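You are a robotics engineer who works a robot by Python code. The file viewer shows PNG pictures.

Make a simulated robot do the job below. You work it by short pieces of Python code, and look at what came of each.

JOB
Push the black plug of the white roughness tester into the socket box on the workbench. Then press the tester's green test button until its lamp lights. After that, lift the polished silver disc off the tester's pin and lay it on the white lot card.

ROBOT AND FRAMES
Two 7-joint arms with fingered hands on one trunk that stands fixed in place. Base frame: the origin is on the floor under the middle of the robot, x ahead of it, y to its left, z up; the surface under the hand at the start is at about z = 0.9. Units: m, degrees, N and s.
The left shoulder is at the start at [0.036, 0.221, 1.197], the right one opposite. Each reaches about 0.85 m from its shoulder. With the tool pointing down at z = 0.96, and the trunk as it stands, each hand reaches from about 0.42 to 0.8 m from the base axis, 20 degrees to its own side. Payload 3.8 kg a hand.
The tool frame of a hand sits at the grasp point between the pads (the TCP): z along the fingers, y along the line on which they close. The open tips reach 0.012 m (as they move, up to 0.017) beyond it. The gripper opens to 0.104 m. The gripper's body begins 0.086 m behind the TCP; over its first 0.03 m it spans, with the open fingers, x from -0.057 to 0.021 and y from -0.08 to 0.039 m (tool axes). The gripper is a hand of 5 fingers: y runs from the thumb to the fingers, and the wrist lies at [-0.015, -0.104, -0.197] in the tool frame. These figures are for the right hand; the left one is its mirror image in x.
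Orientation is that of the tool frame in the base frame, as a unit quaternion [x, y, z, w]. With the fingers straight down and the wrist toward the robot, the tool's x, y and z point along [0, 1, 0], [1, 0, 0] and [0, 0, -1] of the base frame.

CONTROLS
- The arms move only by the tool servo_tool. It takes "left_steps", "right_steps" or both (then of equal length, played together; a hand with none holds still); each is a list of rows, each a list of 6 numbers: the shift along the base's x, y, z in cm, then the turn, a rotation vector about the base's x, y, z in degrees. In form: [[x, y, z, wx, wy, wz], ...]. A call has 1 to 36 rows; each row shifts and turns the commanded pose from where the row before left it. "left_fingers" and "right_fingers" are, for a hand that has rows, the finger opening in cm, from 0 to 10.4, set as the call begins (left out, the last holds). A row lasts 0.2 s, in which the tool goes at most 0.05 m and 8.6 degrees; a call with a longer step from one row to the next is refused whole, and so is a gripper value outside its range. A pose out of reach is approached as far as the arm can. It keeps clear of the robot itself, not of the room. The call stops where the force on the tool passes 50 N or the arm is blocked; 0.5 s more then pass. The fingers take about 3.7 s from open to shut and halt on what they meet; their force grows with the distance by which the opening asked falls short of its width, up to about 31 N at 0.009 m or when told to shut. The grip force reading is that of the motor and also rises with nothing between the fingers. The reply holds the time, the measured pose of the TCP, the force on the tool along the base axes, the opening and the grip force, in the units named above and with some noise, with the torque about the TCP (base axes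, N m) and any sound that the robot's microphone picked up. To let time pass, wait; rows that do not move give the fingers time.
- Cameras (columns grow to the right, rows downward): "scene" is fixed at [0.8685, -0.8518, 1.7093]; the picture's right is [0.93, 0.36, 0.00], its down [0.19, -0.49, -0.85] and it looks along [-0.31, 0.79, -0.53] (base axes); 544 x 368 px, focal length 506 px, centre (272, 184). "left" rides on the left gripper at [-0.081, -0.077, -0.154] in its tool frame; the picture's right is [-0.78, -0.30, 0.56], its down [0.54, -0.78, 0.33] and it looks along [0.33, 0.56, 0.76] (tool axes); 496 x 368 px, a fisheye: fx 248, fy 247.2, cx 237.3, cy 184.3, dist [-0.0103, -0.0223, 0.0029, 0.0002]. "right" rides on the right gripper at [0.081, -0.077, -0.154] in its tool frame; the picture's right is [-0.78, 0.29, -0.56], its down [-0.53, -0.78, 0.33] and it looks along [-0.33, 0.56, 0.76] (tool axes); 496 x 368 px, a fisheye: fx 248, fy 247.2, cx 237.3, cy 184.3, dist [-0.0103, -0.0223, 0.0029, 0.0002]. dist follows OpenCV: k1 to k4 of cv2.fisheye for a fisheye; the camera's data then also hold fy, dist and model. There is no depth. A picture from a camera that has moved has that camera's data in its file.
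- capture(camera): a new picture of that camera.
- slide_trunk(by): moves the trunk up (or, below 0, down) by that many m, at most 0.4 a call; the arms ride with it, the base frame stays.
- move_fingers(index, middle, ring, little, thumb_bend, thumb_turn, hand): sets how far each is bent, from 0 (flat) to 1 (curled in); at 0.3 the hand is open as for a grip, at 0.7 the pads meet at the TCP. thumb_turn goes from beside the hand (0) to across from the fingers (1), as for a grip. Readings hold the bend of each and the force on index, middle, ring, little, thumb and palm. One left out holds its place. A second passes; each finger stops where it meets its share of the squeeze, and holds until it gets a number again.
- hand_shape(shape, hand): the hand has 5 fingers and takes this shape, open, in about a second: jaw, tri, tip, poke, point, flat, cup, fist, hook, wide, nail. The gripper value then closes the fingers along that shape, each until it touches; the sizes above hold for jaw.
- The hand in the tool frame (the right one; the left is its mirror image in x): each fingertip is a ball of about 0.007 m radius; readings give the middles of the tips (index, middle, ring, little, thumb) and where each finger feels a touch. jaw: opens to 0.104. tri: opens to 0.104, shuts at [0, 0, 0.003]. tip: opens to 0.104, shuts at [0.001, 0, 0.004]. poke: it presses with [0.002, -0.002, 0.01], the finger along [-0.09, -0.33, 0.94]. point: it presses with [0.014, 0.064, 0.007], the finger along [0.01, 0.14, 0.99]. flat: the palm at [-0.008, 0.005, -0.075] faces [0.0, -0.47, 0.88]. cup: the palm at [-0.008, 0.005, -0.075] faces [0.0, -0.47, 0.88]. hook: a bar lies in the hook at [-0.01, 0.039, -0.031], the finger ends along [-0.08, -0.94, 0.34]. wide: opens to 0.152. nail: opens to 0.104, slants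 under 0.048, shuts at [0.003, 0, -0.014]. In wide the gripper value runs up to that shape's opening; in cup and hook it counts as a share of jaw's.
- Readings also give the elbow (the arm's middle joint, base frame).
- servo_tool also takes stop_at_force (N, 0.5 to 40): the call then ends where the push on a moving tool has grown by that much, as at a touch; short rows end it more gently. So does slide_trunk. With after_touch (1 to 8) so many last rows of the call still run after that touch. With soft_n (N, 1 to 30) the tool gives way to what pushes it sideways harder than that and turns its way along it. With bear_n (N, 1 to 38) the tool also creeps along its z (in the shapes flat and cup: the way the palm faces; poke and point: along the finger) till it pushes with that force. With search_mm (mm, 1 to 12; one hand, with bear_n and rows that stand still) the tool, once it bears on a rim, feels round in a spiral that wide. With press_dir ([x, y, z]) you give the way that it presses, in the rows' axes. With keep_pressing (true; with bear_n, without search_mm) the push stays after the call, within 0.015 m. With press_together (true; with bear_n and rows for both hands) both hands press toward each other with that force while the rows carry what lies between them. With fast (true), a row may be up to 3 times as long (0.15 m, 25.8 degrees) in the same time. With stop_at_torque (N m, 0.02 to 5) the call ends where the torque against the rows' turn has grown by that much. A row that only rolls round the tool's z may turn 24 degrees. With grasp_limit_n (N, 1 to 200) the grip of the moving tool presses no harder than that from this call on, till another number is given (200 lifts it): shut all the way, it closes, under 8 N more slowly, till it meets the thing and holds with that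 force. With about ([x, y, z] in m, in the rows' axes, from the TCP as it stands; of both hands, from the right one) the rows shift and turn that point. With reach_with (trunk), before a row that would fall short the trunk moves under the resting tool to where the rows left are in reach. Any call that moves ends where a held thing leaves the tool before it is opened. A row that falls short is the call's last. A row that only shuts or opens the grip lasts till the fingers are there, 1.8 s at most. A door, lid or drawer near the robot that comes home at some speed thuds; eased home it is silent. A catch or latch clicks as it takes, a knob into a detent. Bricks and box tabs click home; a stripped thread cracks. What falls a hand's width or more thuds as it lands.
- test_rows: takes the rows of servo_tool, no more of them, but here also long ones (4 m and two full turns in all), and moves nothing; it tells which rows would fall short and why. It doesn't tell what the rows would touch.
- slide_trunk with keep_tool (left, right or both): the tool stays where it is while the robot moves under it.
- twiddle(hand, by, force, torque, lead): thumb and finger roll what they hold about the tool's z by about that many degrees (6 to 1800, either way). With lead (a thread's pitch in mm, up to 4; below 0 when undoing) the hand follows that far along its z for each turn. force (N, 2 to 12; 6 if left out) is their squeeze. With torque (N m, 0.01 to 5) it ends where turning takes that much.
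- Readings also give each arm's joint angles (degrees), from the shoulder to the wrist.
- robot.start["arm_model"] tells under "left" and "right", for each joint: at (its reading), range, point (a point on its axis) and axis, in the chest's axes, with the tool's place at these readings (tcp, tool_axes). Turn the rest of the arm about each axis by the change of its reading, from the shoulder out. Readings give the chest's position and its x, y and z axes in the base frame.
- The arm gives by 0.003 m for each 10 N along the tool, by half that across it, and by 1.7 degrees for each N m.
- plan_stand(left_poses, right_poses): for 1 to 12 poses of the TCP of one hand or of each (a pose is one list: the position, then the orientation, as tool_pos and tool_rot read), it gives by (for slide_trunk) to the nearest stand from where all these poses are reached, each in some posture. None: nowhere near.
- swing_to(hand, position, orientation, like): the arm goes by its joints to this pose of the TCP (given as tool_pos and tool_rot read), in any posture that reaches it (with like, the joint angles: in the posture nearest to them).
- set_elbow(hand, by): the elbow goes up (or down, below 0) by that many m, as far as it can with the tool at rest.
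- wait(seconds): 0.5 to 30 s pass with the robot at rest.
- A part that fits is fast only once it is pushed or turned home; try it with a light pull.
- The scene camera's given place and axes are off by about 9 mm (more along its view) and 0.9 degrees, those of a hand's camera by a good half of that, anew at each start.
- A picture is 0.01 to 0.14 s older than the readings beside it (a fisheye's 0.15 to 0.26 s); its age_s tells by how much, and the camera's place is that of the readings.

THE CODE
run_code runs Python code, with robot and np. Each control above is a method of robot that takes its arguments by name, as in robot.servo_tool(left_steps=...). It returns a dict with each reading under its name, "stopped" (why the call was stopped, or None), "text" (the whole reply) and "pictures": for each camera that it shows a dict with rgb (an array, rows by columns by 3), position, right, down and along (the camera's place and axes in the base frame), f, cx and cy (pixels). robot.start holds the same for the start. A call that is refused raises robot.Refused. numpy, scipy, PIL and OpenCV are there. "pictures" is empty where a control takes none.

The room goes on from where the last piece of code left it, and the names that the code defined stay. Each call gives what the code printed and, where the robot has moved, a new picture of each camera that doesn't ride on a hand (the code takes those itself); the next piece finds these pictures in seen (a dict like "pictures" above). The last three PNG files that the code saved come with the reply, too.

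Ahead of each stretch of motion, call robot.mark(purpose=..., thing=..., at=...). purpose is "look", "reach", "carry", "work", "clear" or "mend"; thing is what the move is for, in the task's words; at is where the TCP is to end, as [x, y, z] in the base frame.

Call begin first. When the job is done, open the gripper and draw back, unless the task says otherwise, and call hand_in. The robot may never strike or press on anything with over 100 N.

Request:
begin()

```text
The code runs in /workdir/runs/start0.
clock: 0.0
left_tool_pos: [0.3905, 0.2949, 1.2105]
left_tool_rot: [0.706, 0.708, 0.0, 0.0]
left_ft_force: [0.5, 0.0, 0.4]
left_wrist_torque: [0.0, -0.01, 0.04]
left_grip_width: 0.1036
left_grip_force: 0.0
left_shape: jaw
left_bend: [0.3, 0.3, 0.3, 0.3, 0.3, 0.97]
left_finger forces: [0.1, 0.1, 0.0, 0.1, 0.1, 0.0]
left_fingertips: [[-0.0062, 0.0581, 0.0028], [0.0108, 0.0591, 0.0037], [0.028, 0.0594, -0.0001], [0.0425, 0.057, -0.0188], [-0.0001, -0.0587, 0.0015]]
left_joint angles: [67.7, 70.0, -15.9, 125.2, 81.0, -109.0, 40.9]
left_elbow: [0.1447, 0.4954, 1.1725]
right_tool_pos: [0.4923, -0.0981, 1.2242]
right_tool_rot: [0.707, 0.707, -0.001, -0.001]
right_ft_force: [0.7, 0.4, -0.3]
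right_wrist_torque: [0.0, 0.0, 0.01]
right_grip_width: 0.1035
right_grip_force: 0.0
right_shape: jaw
right_bend: [0.3, 0.3, 0.3, 0.3, 0.3, 0.97]
right_finger forces: [0.1, 0.0, 0.1, 0.1, 0.0, 0.1]
right_fingertips: [[0.0054, 0.0584, 0.003], [-0.0108, 0.0587, 0.0047], [-0.0279, 0.0592, 0.0004], [-0.0431, 0.0571, -0.0189], [0.0004, -0.0584, 0.002]]
right_joint angles: [102.1, 35.5, -59.4, 103.6, -111.5, 106.3, -121.6]
right_elbow: [0.2848, -0.3711, 1.2401]
trunk travel left (down, up): [-0.272, 0.184]
chest position: [-0.0039, -0.0001, 1.2004]
chest axes: [[0.9959, 0.0002, -0.0906], [-0.0002, 1.0, -0.0001], [0.0906, 0.0001, 0.9959]]
at 0 s; pictures: scene
```

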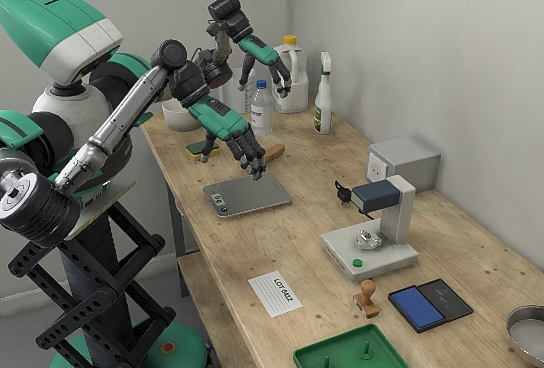

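```python
from PIL import Image
import cv2
print(robot.start.keys())
print(robot.start['arm_model'])
def cap(cam):
    r=robot.capture(camera=cam)
    return r['pictures'][cam]
def save(p,name,scale=2,crop=None):
    im=Image.fromarray(p['rgb'] if isinstance(p,dict) else p)
    if crop: im=im.crop(crop)
    im=im.resize((int(im.width*scale),int(im.height*scale)),Image.BICUBIC)
    im.save(name)
S0=cap('scene');L0=cap('left');R0=cap('right')
for p in (S0,L0,R0): print({k:v for k,v in p.items() if k!='rgb'})
save(S0,'s.png',5,(290,120,480,330));save(L0,'l.png');save(R0,'r.png')
```

```text
dict_keys(['stopped', 'text', 'clock', 'left_tool_pos', 'left_tool_rot', 'left_ft_force', 'left_wrist_torque', 'left_grip_width', 'left_grip_force', 'left_shape', 'left_bend', 'left_finger forces', 'left_fingertips', 'left_joint angles', 'left_elbow', 'right_tool_pos', 'right_tool_rot', 'right_ft_force', 'right_wrist_torque', 'right_grip_width', 'right_grip_force', 'right_shape', 'right_bend', 'right_finger forces', 'right_fingertips', 'right_joint angles', 'right_elbow', 'trunk travel left (down, up)', 'chest position', 'chest axes', 'pictures', 'arm_model'])
{'left': {'at': [67.75, 70.01, -15.94, 125.17, 81.02, -109.05, 40.87], 'range': [[-66.0, 170.0], [-23.0, 147.0], [-147.0, 147.0], [2.0, 144.0], [-164.0, 164.0], [-115.0, 115.0], [-172.0, 172.0]], 'point': [[0.0397, 0.152, 0.0002], [0.0397, 0.221, 0.0003], [0.0674, 0.3034, -0.0111], [0.15, 0.4927, -0.0141], [0.2005, 0.4489, 0.0721], [0.2697, 0.3111, 0.2332], [0.3067, 0.3111, 0.1924]], 'axis': [[0.0, -1.0, -0.0001], [0.3785, -0.0001, 0.9256], [-0.3164, -0.9398, 0.1293], [0.7325, -0.3287, -0.5962], [-0.3105, 0.6181, -0.7222], [-0.4841, -0.7567, -0.4395], [-0.672, -0.0002, 0.7406]], 'slides': [False, False, False, False, False, False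, False], 'tcp': [0.3917, 0.2961, 0.0462], 'tool_axes': [[-0.0007, 1.0, -0.0003], [0.9959, 0.0007, 0.091], [0.091, -0.0003, -0.9959]]}, 'right': {'at': [102.12, 35.46, -59.43, 103.58, -111.47, 106.28, -121.58], 'range': [[-66.0, 170.0], [-23.0, 147.0], [-147.0, 147.0], [2.0, 144.0], [-164.0, 164.0], [-115.0, 115.0], [-172.0, 172.0]], 'point': [[0.0397, -0.1522, 0.0002], [0.0397, -0.2212, 0.0002], [0.1095, -0.272, 0.0152], [0.2836, -0.3698, 0.068], [0.3284, -0.2958, 0.1344], [0.3694, -0.1134, 0.256], [0.4063, -0.1134, 0.2152]], 'axis': [[0.0, -1.0, -0.0001], [0.2102, 0.0001, -0.9777], [0.7963, -0.5801, 0.1712], [-0.4695, -0.4143, 0.7797], [0.1838, 0.8179, 0.5453], [-0.6319, 0.5232, -0.5718], [0.6712, 0.0005, -0.7413]], 'slides': [False, False, False, False, False, False, False], 'tcp': [0.4911, -0.0983, 0.0689], 'tool_axes': [[-0.0008, 1.0, 0.0], [0.996, 0.0008, 0.0899], [0.0899, 0.0001, -0.996]]}}
{'position': array([ 0.8685, -0.8518,  1.7093]), 'right': array([0.9315, 0.3638, 0.    ]), 'down': array([ 0.192 , -0.4915, -0.8494]), 'along': array([-0.309 ,  0.7912, -0.5277]), 'f': 505.5, 'cx': 272.0, 'cy': 184.0, 'age_s': 0.024}
{'position': array([0.3142, 0.2151, 1.364 ]), 'right': array([-0.2951, -0.7768, -0.5564]), 'down': array([-0.7776,  0.5337, -0.3327]), 'along': array([ 0.5553,  0.3344, -0.7615]), 'f': 248.0, 'cx': 237.3, 'cy': 184.3, 'fy': 247.2, 'dist': array([-0.0103, -0.0223,  0.0029,  0.0002]), 'model': 'fisheye', 'age_s': 0.194}
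{'position': array([ 0.4158, -0.0161,  1.3789]), 'right': array([ 0.2974, -0.7758,  0.5566]), 'down': array([-0.7759, -0.5361, -0.3325]), 'along': array([ 0.5563, -0.3329, -0.7613]), 'f': 248.0, 'cx': 237.3, 'cy': 184.3, 'fy': 247.2, 'dist': array([-0.0103, -0.0223,  0.0029,  0.0002]), 'model': 'fisheye', 'age_s': 0.2}
at 0 s; pictures: s.png, l.png, r.png
```

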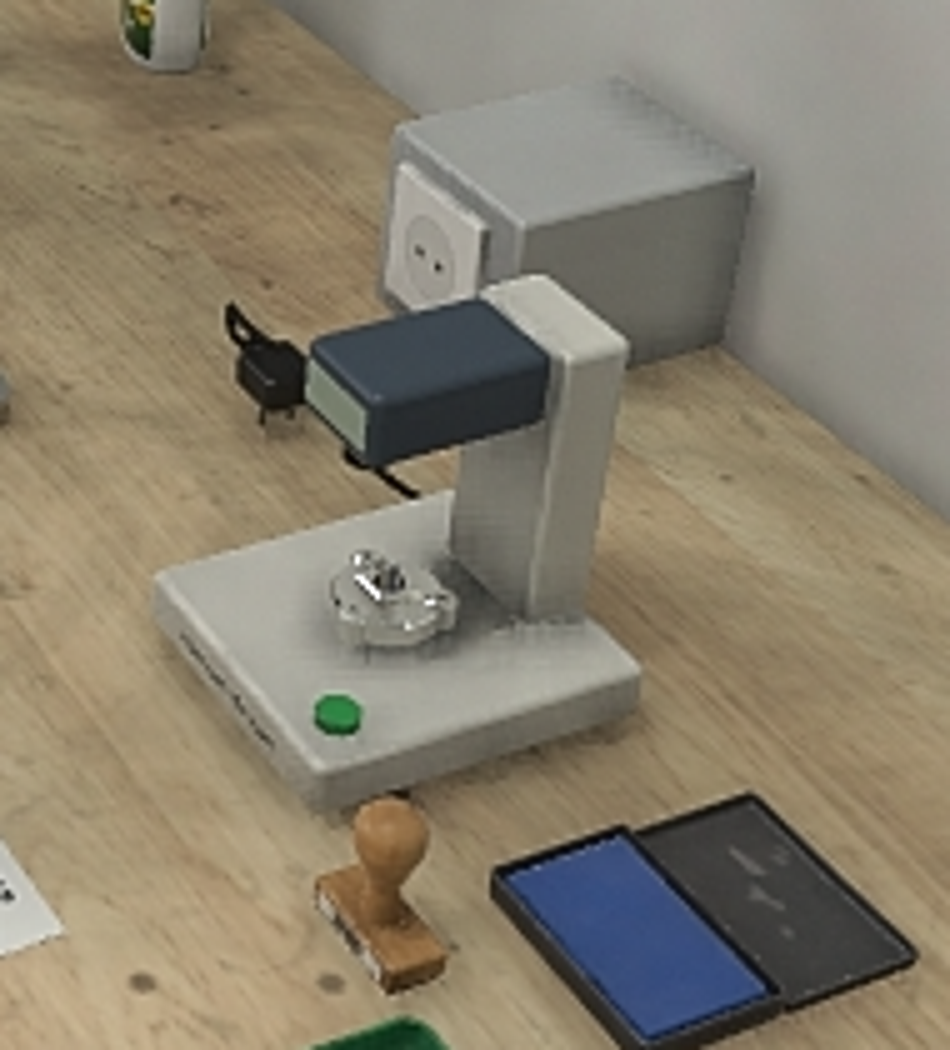

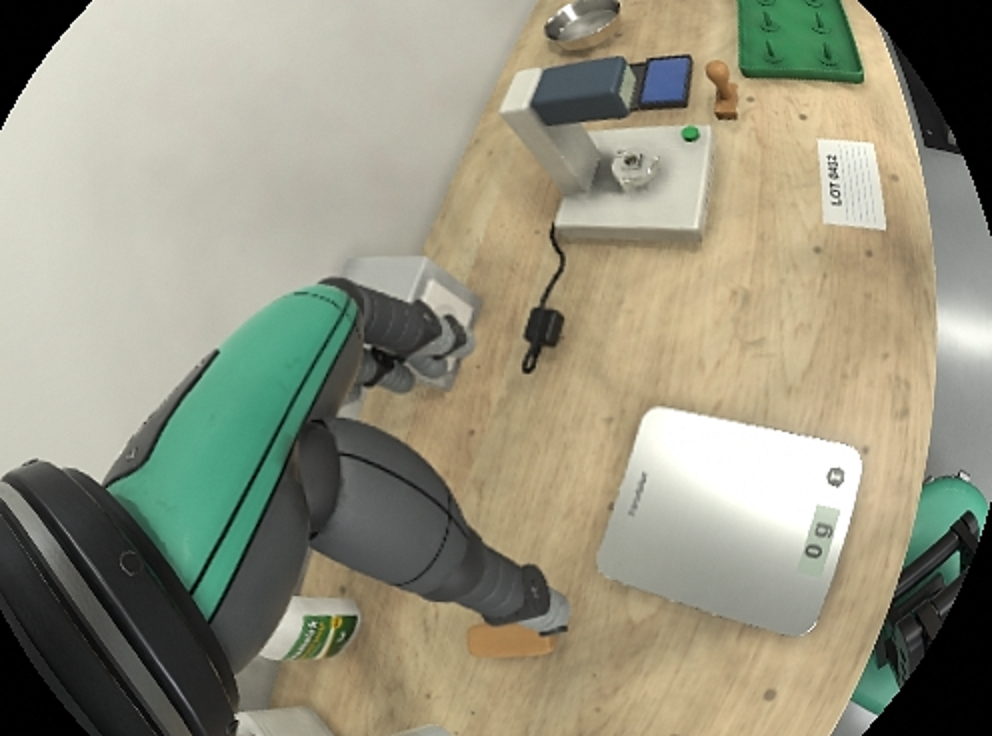

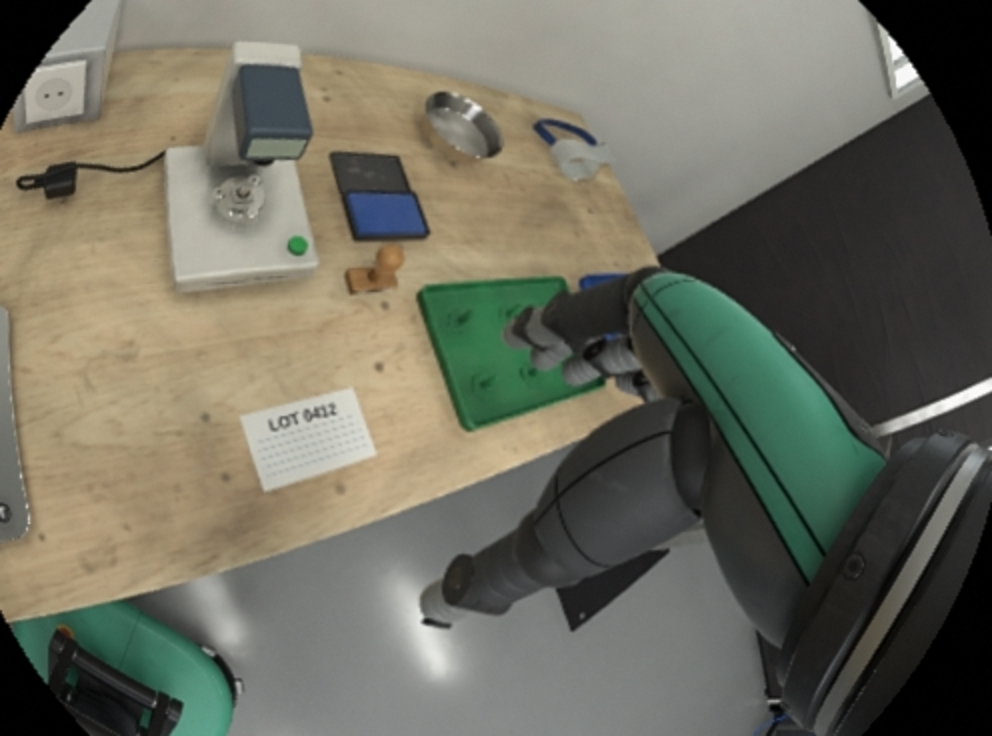

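```python
def capn(cam,n=6):
    ps=[cap(cam) for _ in range(n)]
    p=dict(ps[-1]); p['rgb']=np.mean([q['rgb'].astype(float) for q in ps],0).round().astype(np.uint8)
    for k in ('position','right','down','along'): p[k]=np.mean([q[k] for q in ps],0)
    return p
S0=capn('scene');L0=capn('left');R0=capn('right')
from PIL import ImageDraw
def zoom(p,name,box,scale=10,gamma=1.0,grid=10,pts=None):
    a=p['rgb'].astype(float)/255
    a=(a**gamma*255).astype(np.uint8)
    im=Image.fromarray(a).crop(box)
    im=im.resize((im.width*scale,im.height*scale),Image.BICUBIC)
    d=ImageDraw.Draw(im)
    for x in range((box[0]//grid+1)*grid,box[2],grid):
        X=(x-box[0]+.5)*scale; d.line([(X,0),(X,8)],fill='red'); d.text((X+2,8),str(x),fill='red')
    for y in range((box[1]//grid+1)*grid,box[3],grid):
        Y=(y-box[1]+.5)*scale; d.line([(0,Y),(8,Y)],fill='red'); d.text((10,Y-4),str(y),fill='red')
    if pts is not None:
        for q in pts:
            X=(q[0]-box[0]+.5)*scale;Y=(q[1]-box[1]+.5)*scale
            d.ellipse([X-2,Y-2,X+2,Y+2],fill='cyan')
    im.save(name)
zoom(S0,'s.png',(325,140,405,230),11,0.6)
zoom(L0,'l.png',(235,105,305,195),11,0.6)
zoom(R0,'r.png',(0,20,90,110),11,0.6)
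print(robot.capture(camera='scene')['text'])
```

```text
taken
at 0 s; pictures: s.png, l.png, r.png
```

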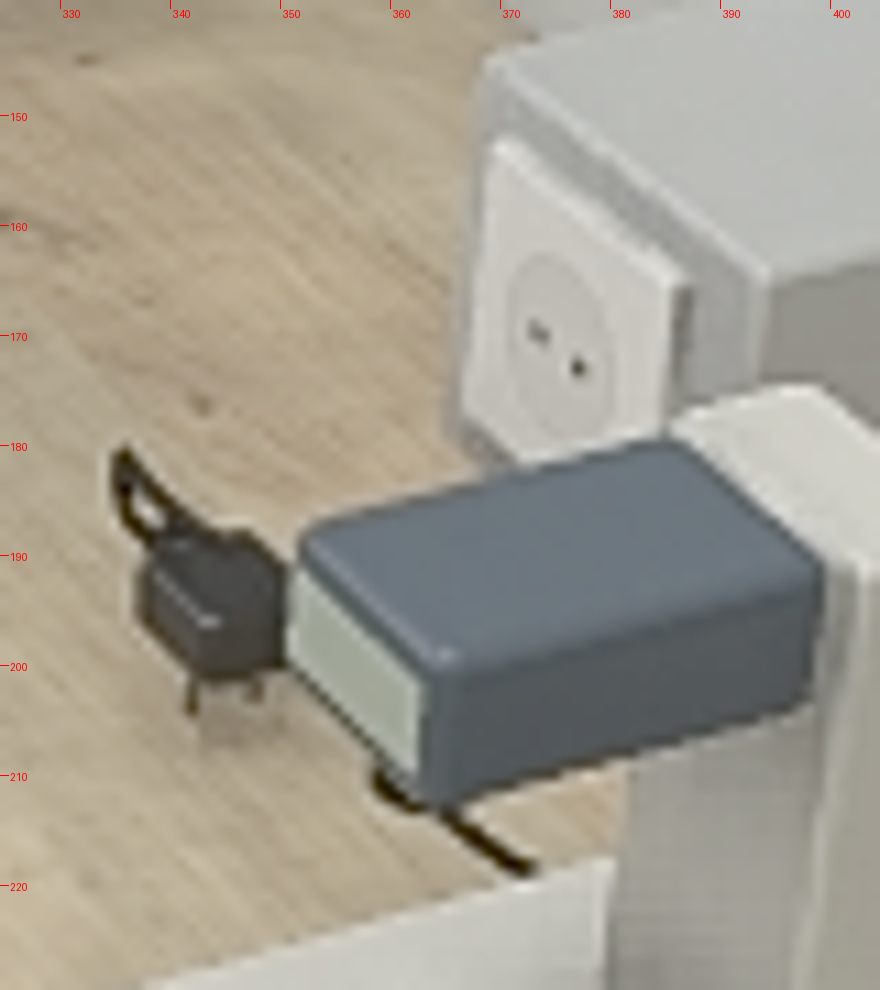

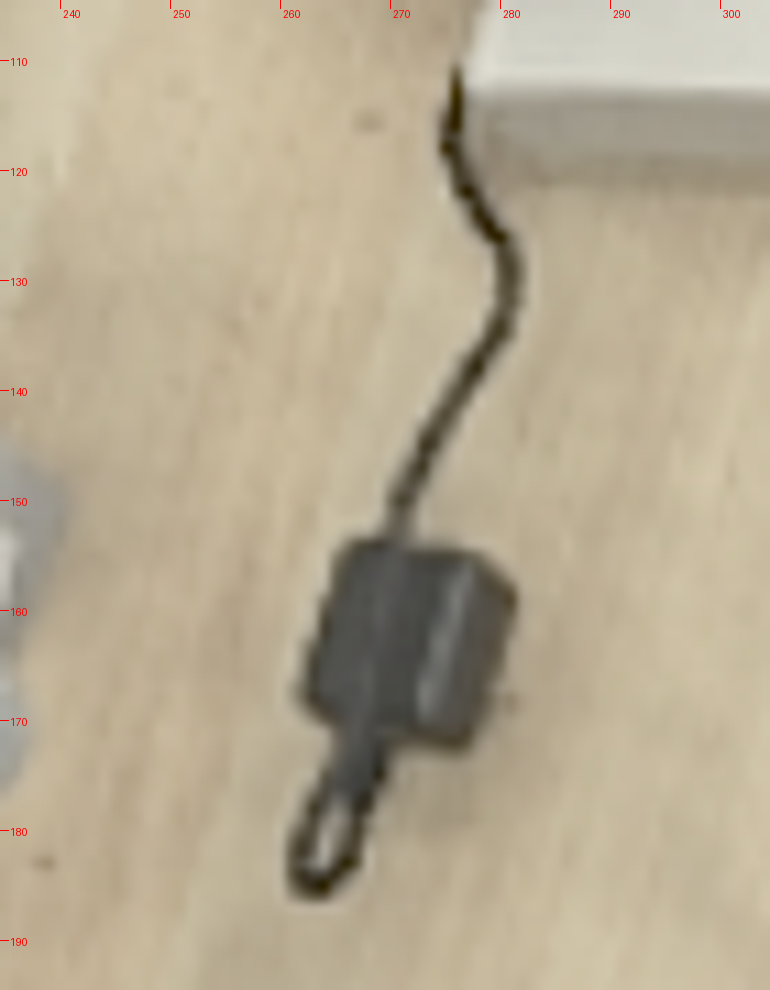

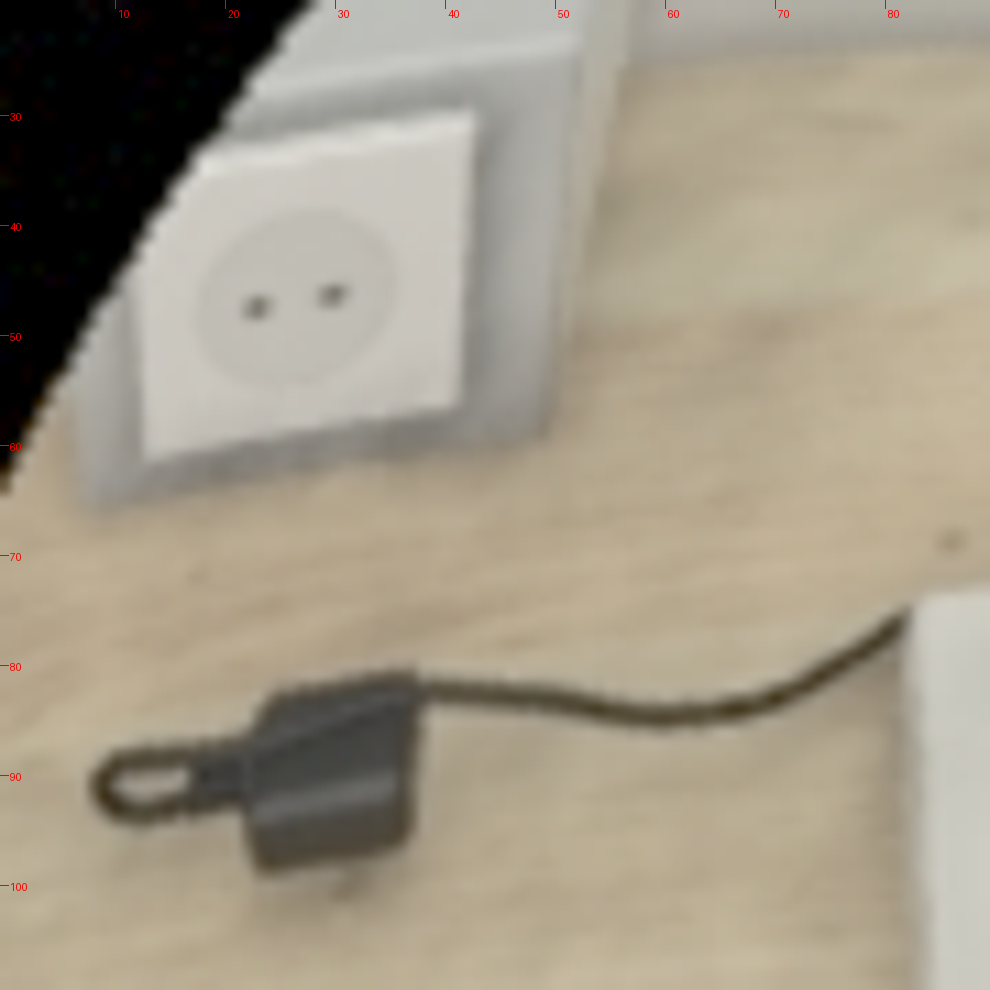

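```python
from scipy.spatial.transform import Rotation as Rot
from scipy.optimize import least_squares
np.set_printoptions(precision=4,suppress=True,linewidth=150)
def camR(p):
    M=np.array([p['right'],p['down'],p['along']],float).T
    u,s,v=np.linalg.svd(M); return u@v
def ray(p,uv):
    x=(uv[0]-p['cx'])/p['f']; y=(uv[1]-p['cy'])/p.get('fy',p['f'])
    if p.get('model')=='fisheye':
        td=np.hypot(x,y); k=p['dist']; t=td
        for _ in range(20): t=td/(1+k[0]*t**2+k[1]*t**4+k[2]*t**6+k[3]*t**8)
        d=np.array([x/td*np.sin(t),y/td*np.sin(t),np.cos(t)])
    else:
        d=np.array([x,y,1.]);d/=np.linalg.norm(d)
    return camR(p)@d
def proj(p,X):
    X=np.atleast_2d(X); c=(X-p['position'])@camR(p)
    if p.get('model')=='fisheye':
        r=np.hypot(c[:,0],c[:,1]); t=np.arctan2(r,c[:,2]); k=p['dist']
        td=t*(1+k[0]*t**2+k[1]*t**4+k[2]*t**6+k[3]*t**8)
        o=np.c_[p['cx']+p['f']*td*c[:,0]/r,p['cy']+p['fy']*td*c[:,1]/r]
    else: o=np.c_[p['cx']+p['f']*c[:,0]/c[:,2],p['cy']+p['f']*c[:,1]/c[:,2]]
    return o
def onz(p,uv,z):
    d=ray(p,uv); return p['position']+d*(z-p['position'][2])/d[2]
def tri(obs):
    A=np.zeros((3,3));b=np.zeros(3)
    for p,uv in obs:
        d=ray(p,uv);M=np.eye(3)-np.outer(d,d);A+=M;b+=M@p['position']
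    X=np.linalg.solve(A,b)
    return X,[np.round(proj(p,X)[0]-uv,1).tolist() for p,uv in obs]
print('holeL',tri([(S0,(373.5,169.7)),(R0,(22.9,47.4))]))
print('holeR',tri([(S0,(377.1,172.9)),(R0,(29.8,46.3))]))
print('loop',tri([(S0,(335.7,181)),(R0,(8.5,91)),(L0,(263,185.5))]))
print('plug',tri([(S0,(344,194)),(R0,(29.5,89.5)),(L0,(271.5,163))]))
for uv in [(342,204.5),(348,203)]: print(onz(S0,uv,.905))
zoom(S0,'s.png',(230,130,480,368),4,1,20)
zoom(L0,'l.png',(200,0,460,240),4,1,20)
zoom(R0,'r.png',(0,0,260,260),4,1,20)
```

```text
holeL (array([0.6841, 0.4105, 0.9822]), [[-0.6, 0.9], [0.0, -1.2]])
holeR (array([0.6972, 0.3968, 0.9822]), [[-0.5, 0.8], [0.0, -1.1]])
loop (array([0.5879, 0.3481, 0.9534]), [[-2.0, 2.4], [-2.0, 1.3], [-4.2, -3.7]])
plug (array([0.6257, 0.3105, 0.9443]), [[-0.9, 1.5], [-1.9, 1.4], [-2.6, -2.8]])
[0.6221 0.3238 0.905 ]
[0.636  0.3374 0.905 ]
at 0 s; pictures: s.png, l.png, r.png
```

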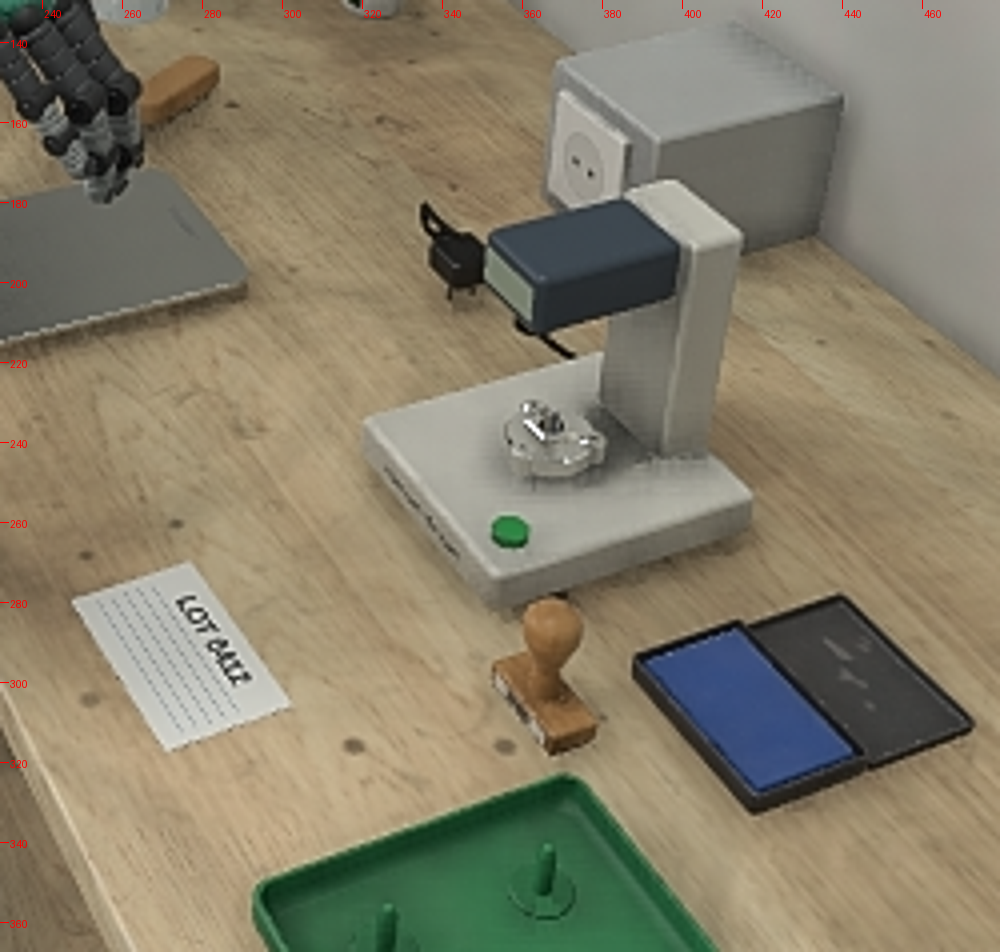

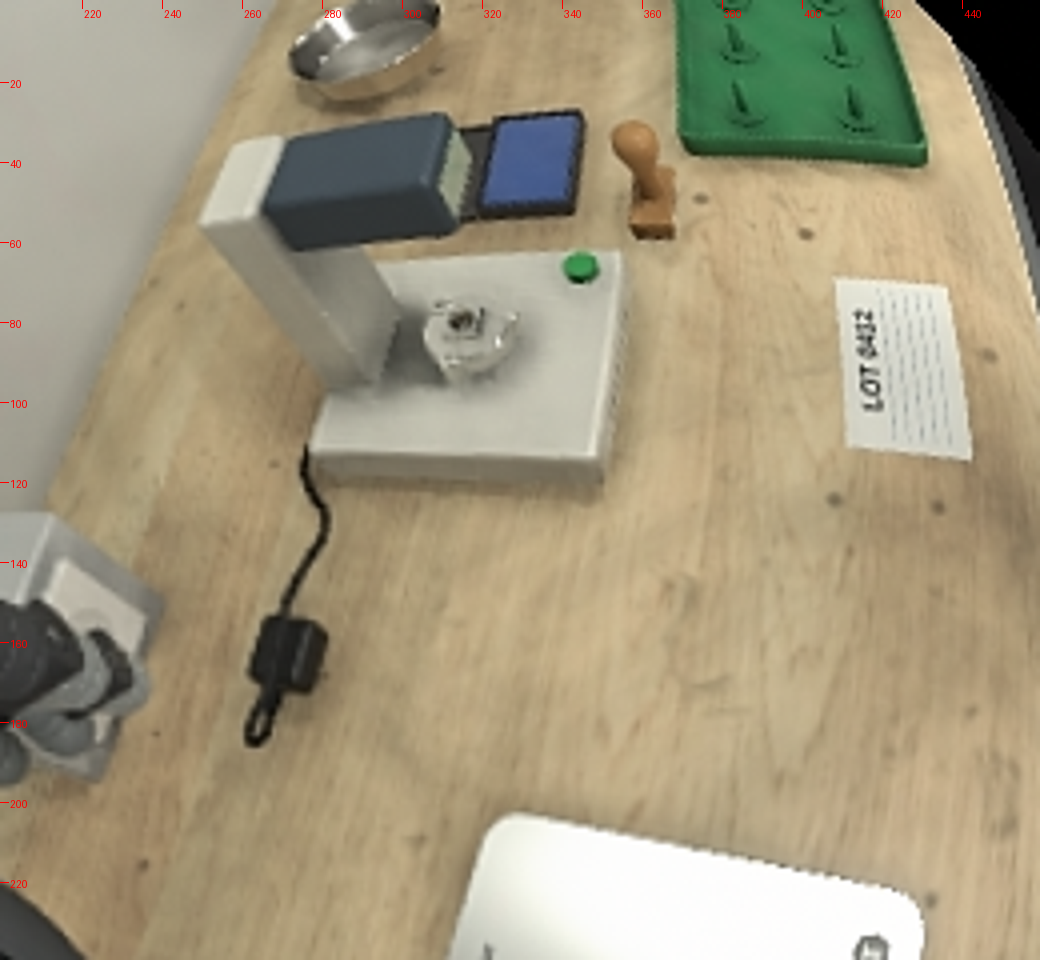

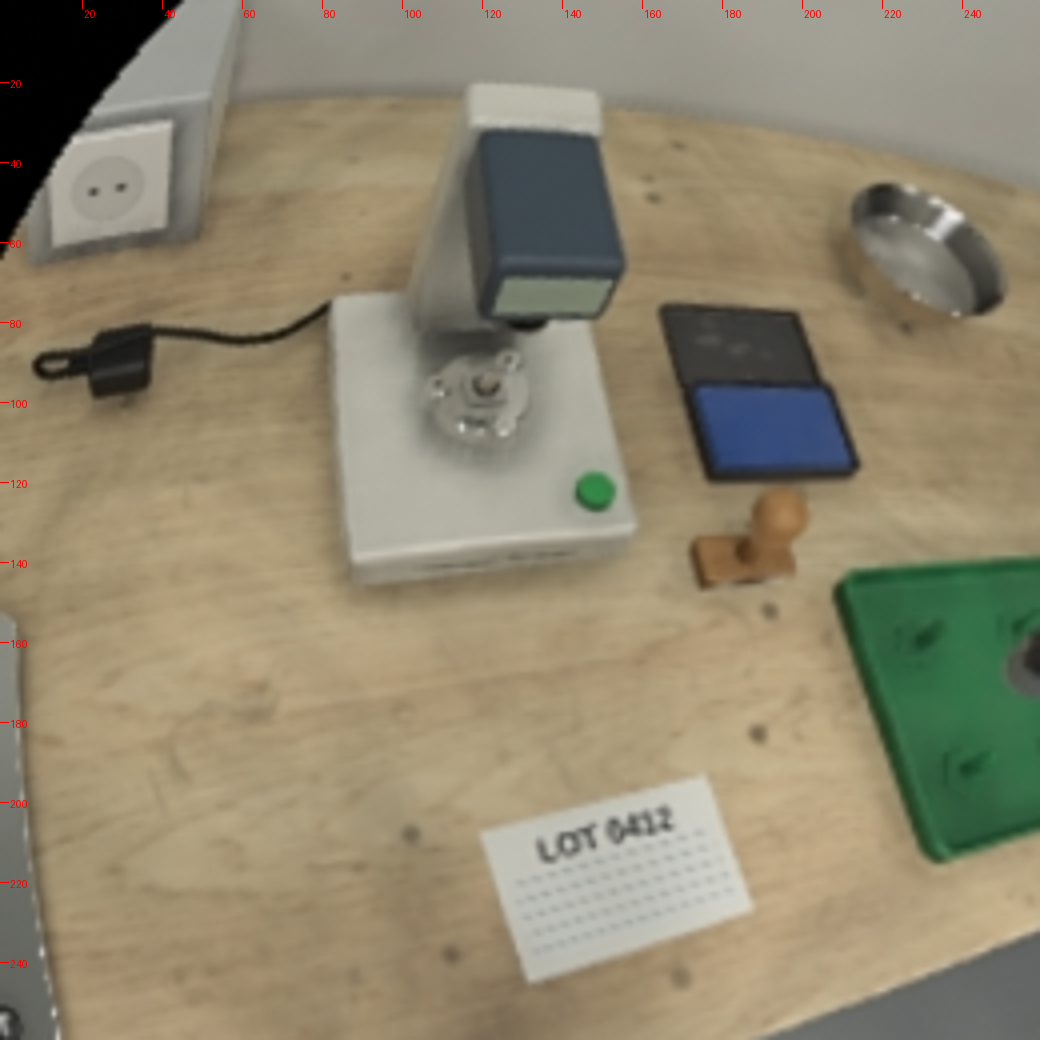

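```python
def blob(p,uv,r=4):
    g=p['rgb'].astype(float).mean(2)
    u,v=uv
    for _ in range(3):
        x0,y0=int(round(u)),int(round(v))
        w=g[y0-r:y0+r+1,x0-r:x0+r+1]; bg=np.median(np.r_[w[0],w[-1],w[:,0],w[:,-1]])
        d=bg-w; d=np.clip(d-0.3*d.max(),0,None)
        yy,xx=np.mgrid[y0-r:y0+r+1,x0-r:x0+r+1]
        u,v=(d*xx).sum()/d.sum(),(d*yy).sum()/d.sum()
    return (round(u,2),round(v,2))
cams={'S':S0,'L':L0,'R':R0}
kn=[dict(S=(273.6,260.4),R=(102.3,208),L=(408.2,124.2)),dict(S=(251,268.2),R=(112.3,238.2),L=(434,126.2)),dict(S=(318,316),R=(189,183),L=(401,58)),dict(S=(355.7,316),R=(192,152.2),L=(374.7,49.2)),dict(S=(252.2,304.2),R=(169.7,243.7),L=(446.7,88.2)),dict(R=(86,68.6),L=(268.2,115.6))]
kn=[{k:blob(cams[k],v) for k,v in f.items()} for f in kn]
card=[dict(S=(247.6,279.7),R=(131.8,245.4),L=(442.5,114.5)),dict(S=(277.3,269.6),R=(119.5,207.5),L=(411,110.8)),dict(S=(302.3,305.7),R=(176,193.2),L=(408.2,68.8)),dict(S=(272,316.8),R=(188,226.8),L=(436,71))]
for f in kn+card: print(f,tri([(cams[k],v) for k,v in f.items()]))
def ortho(p,z,x0=.2,x1=1.0,y0=-.35,y1=.65,res=.001):
    xs=np.arange(x1,x0,-res); ys=np.arange(y1,y0,-res)
    X,Y=np.meshgrid(xs,ys,indexing='ij')
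    uv=proj(p,np.c_[X.ravel(),Y.ravel(),np.full(X.size,z)]).astype(np.float32)
    return cv2.remap(p['rgb'],uv[:,0].reshape(X.shape),uv[:,1].reshape(X.shape),cv2.INTER_CUBIC)
for k in cams: Image.fromarray(ortho(cams[k],.9)).save(k+'o.png')
```

```text
{'S': (np.float64(273.44), np.float64(260.69)), 'R': (np.float64(102.36), np.float64(208.59)), 'L': (np.float64(408.45), np.float64(124.56))} (array([0.5312, 0.0181, 0.9116]), [[-0.5, 0.5], [-1.1, 1.2], [-1.3, -1.6]])
{'S': (np.float64(251.05), np.float64(268.46)), 'R': (np.float64(112.41), np.float64(238.31)), 'L': (np.float64(434.15), np.float64(126.38))} (array([ 0.4927, -0.0265,  0.9119]), [[-0.2, 0.3], [-0.8, 1.4], [-1.1, -1.3]])
{'S': (np.float64(318.04), np.float64(316.05)), 'R': (np.float64(189.07), np.float64(183.01)), 'L': (np.float64(400.97), np.float64(58.11))} (array([ 0.6834, -0.1106,  0.9102]), [[0.1, 0.3], [-0.9, 0.8], [-0.5, -1.0]])
{'S': (np.float64(355.83), np.float64(316.22)), 'R': (np.float64(191.94), np.float64(152.33)), 'L': (np.float64(374.76), np.float64(49.33))} (array([ 0.7573, -0.082 ,  0.9095]), [[-0.1, 0.5], [-1.1, 0.6], [-0.5, -1.1]])
{'S': (np.float64(252.41), np.float64(304.19)), 'R': (np.float64(169.21), np.float64(243.42)), 'L': (np.float64(446.26), np.float64(88.77))} (array([ 0.5416, -0.1294,  0.9107]), [[0.3, 0.2], [-0.7, 1.1], [-0.5, -0.8]])
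{'R': (np.float64(86.06), np.float64(68.75)), 'L': (np.float64(268.46), np.float64(115.68))} (array([0.7898, 0.268 , 0.8973]), [[-0.7, 2.2], [-1.7, -1.3]])
{'S': (247.6, 279.7), 'R': (131.8, 245.4), 'L': (442.5, 114.5)} (array([ 0.5007, -0.0648,  0.9121]), [[-0.2, 0.3], [-0.8, 1.0], [-0.8, -1.1]])
{'S': (277.3, 269.6), 'R': (119.5, 207.5), 'L': (411, 110.8)} (array([ 0.5518, -0.0095,  0.913 ]), [[-0.4, 0.4], [-0.9, 1.0], [-1.1, -1.3]])
{'S': (302.3, 305.7), 'R': (176, 193.2), 'L': (408.2, 68.8)} (array([ 0.6437, -0.0956,  0.9118]), [[0.2, 0.2], [-0.9, 1.1], [-0.6, -1.0]])
{'S': (272, 316.8), 'R': (188, 226.8), 'L': (436, 71)} (array([ 0.5935, -0.15  ,  0.9122]), [[-0.4, 0.3], [-0.7, 0.6], [-0.7, -0.9]])
at 0 s; pictures: So.png, Lo.png, Ro.png
```

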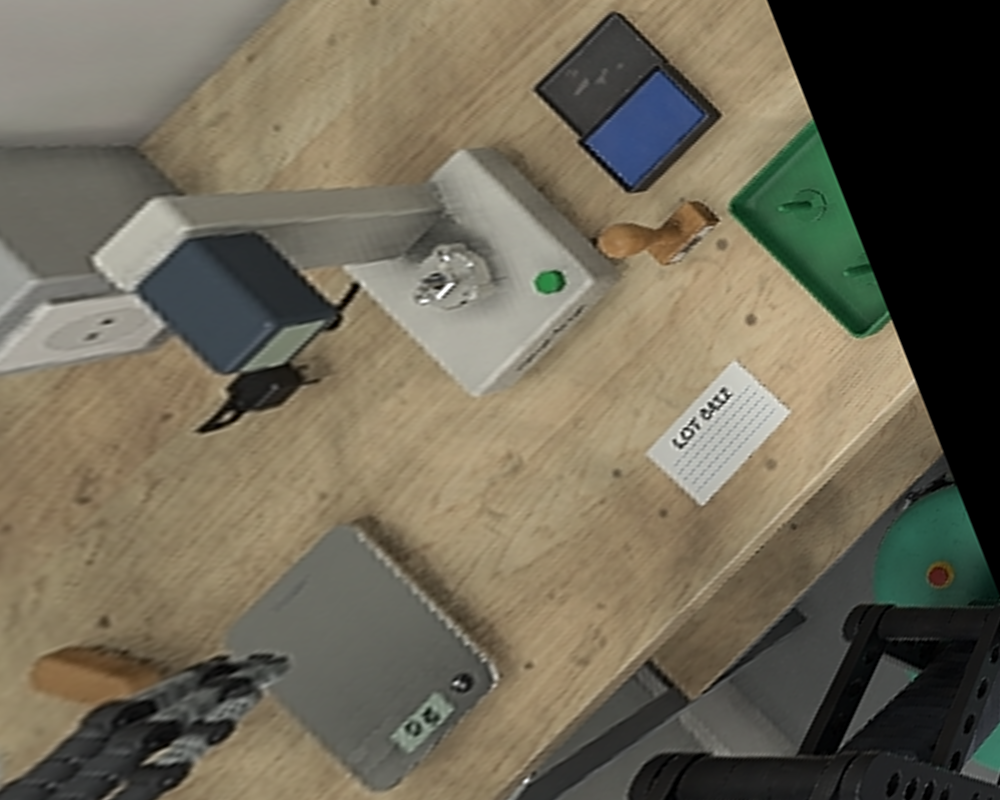

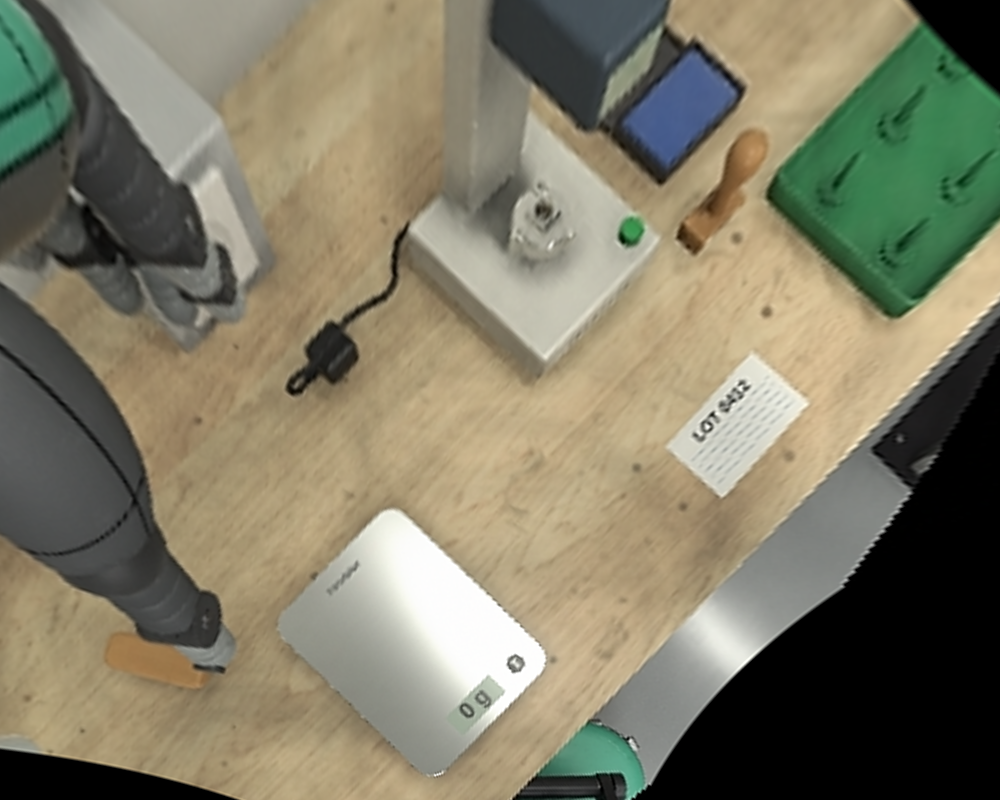

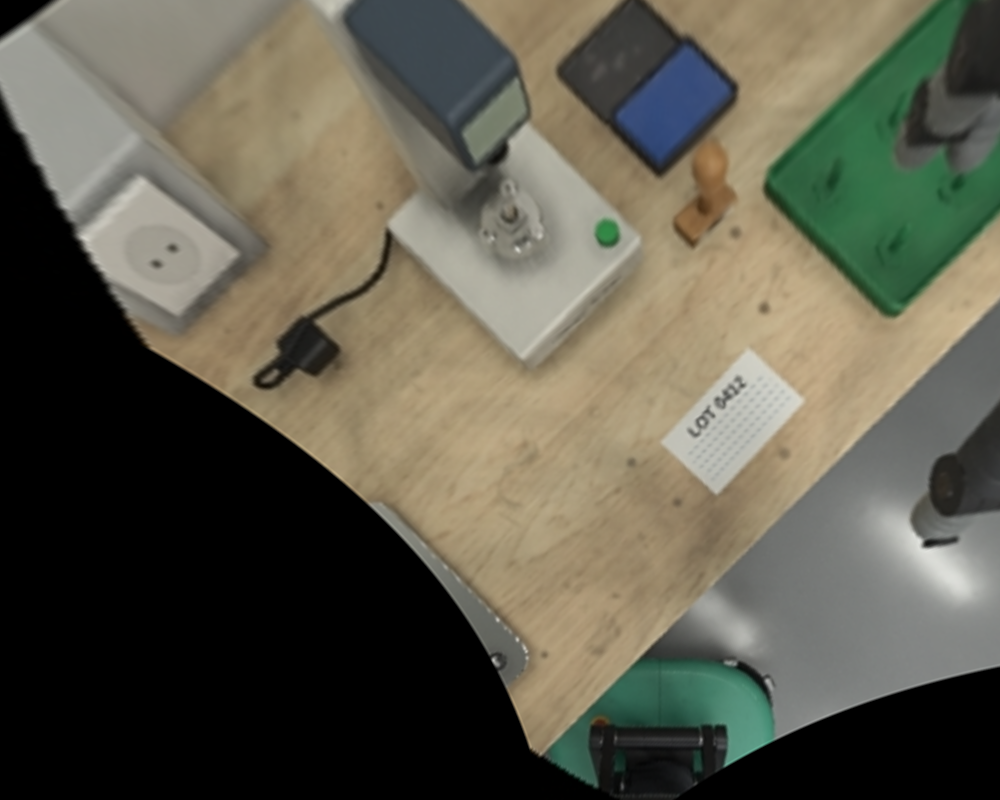

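```python
zoom(S0,'s.png',(310,165,430,290),8,1,10)
zoom(L0,'l.png',(245,20,370,130),8,1,10)
zoom(R0,'r.png',(70,15,180,150),8,1,10)
```

```text
at 0 s; pictures: s.png, l.png, r.png
```

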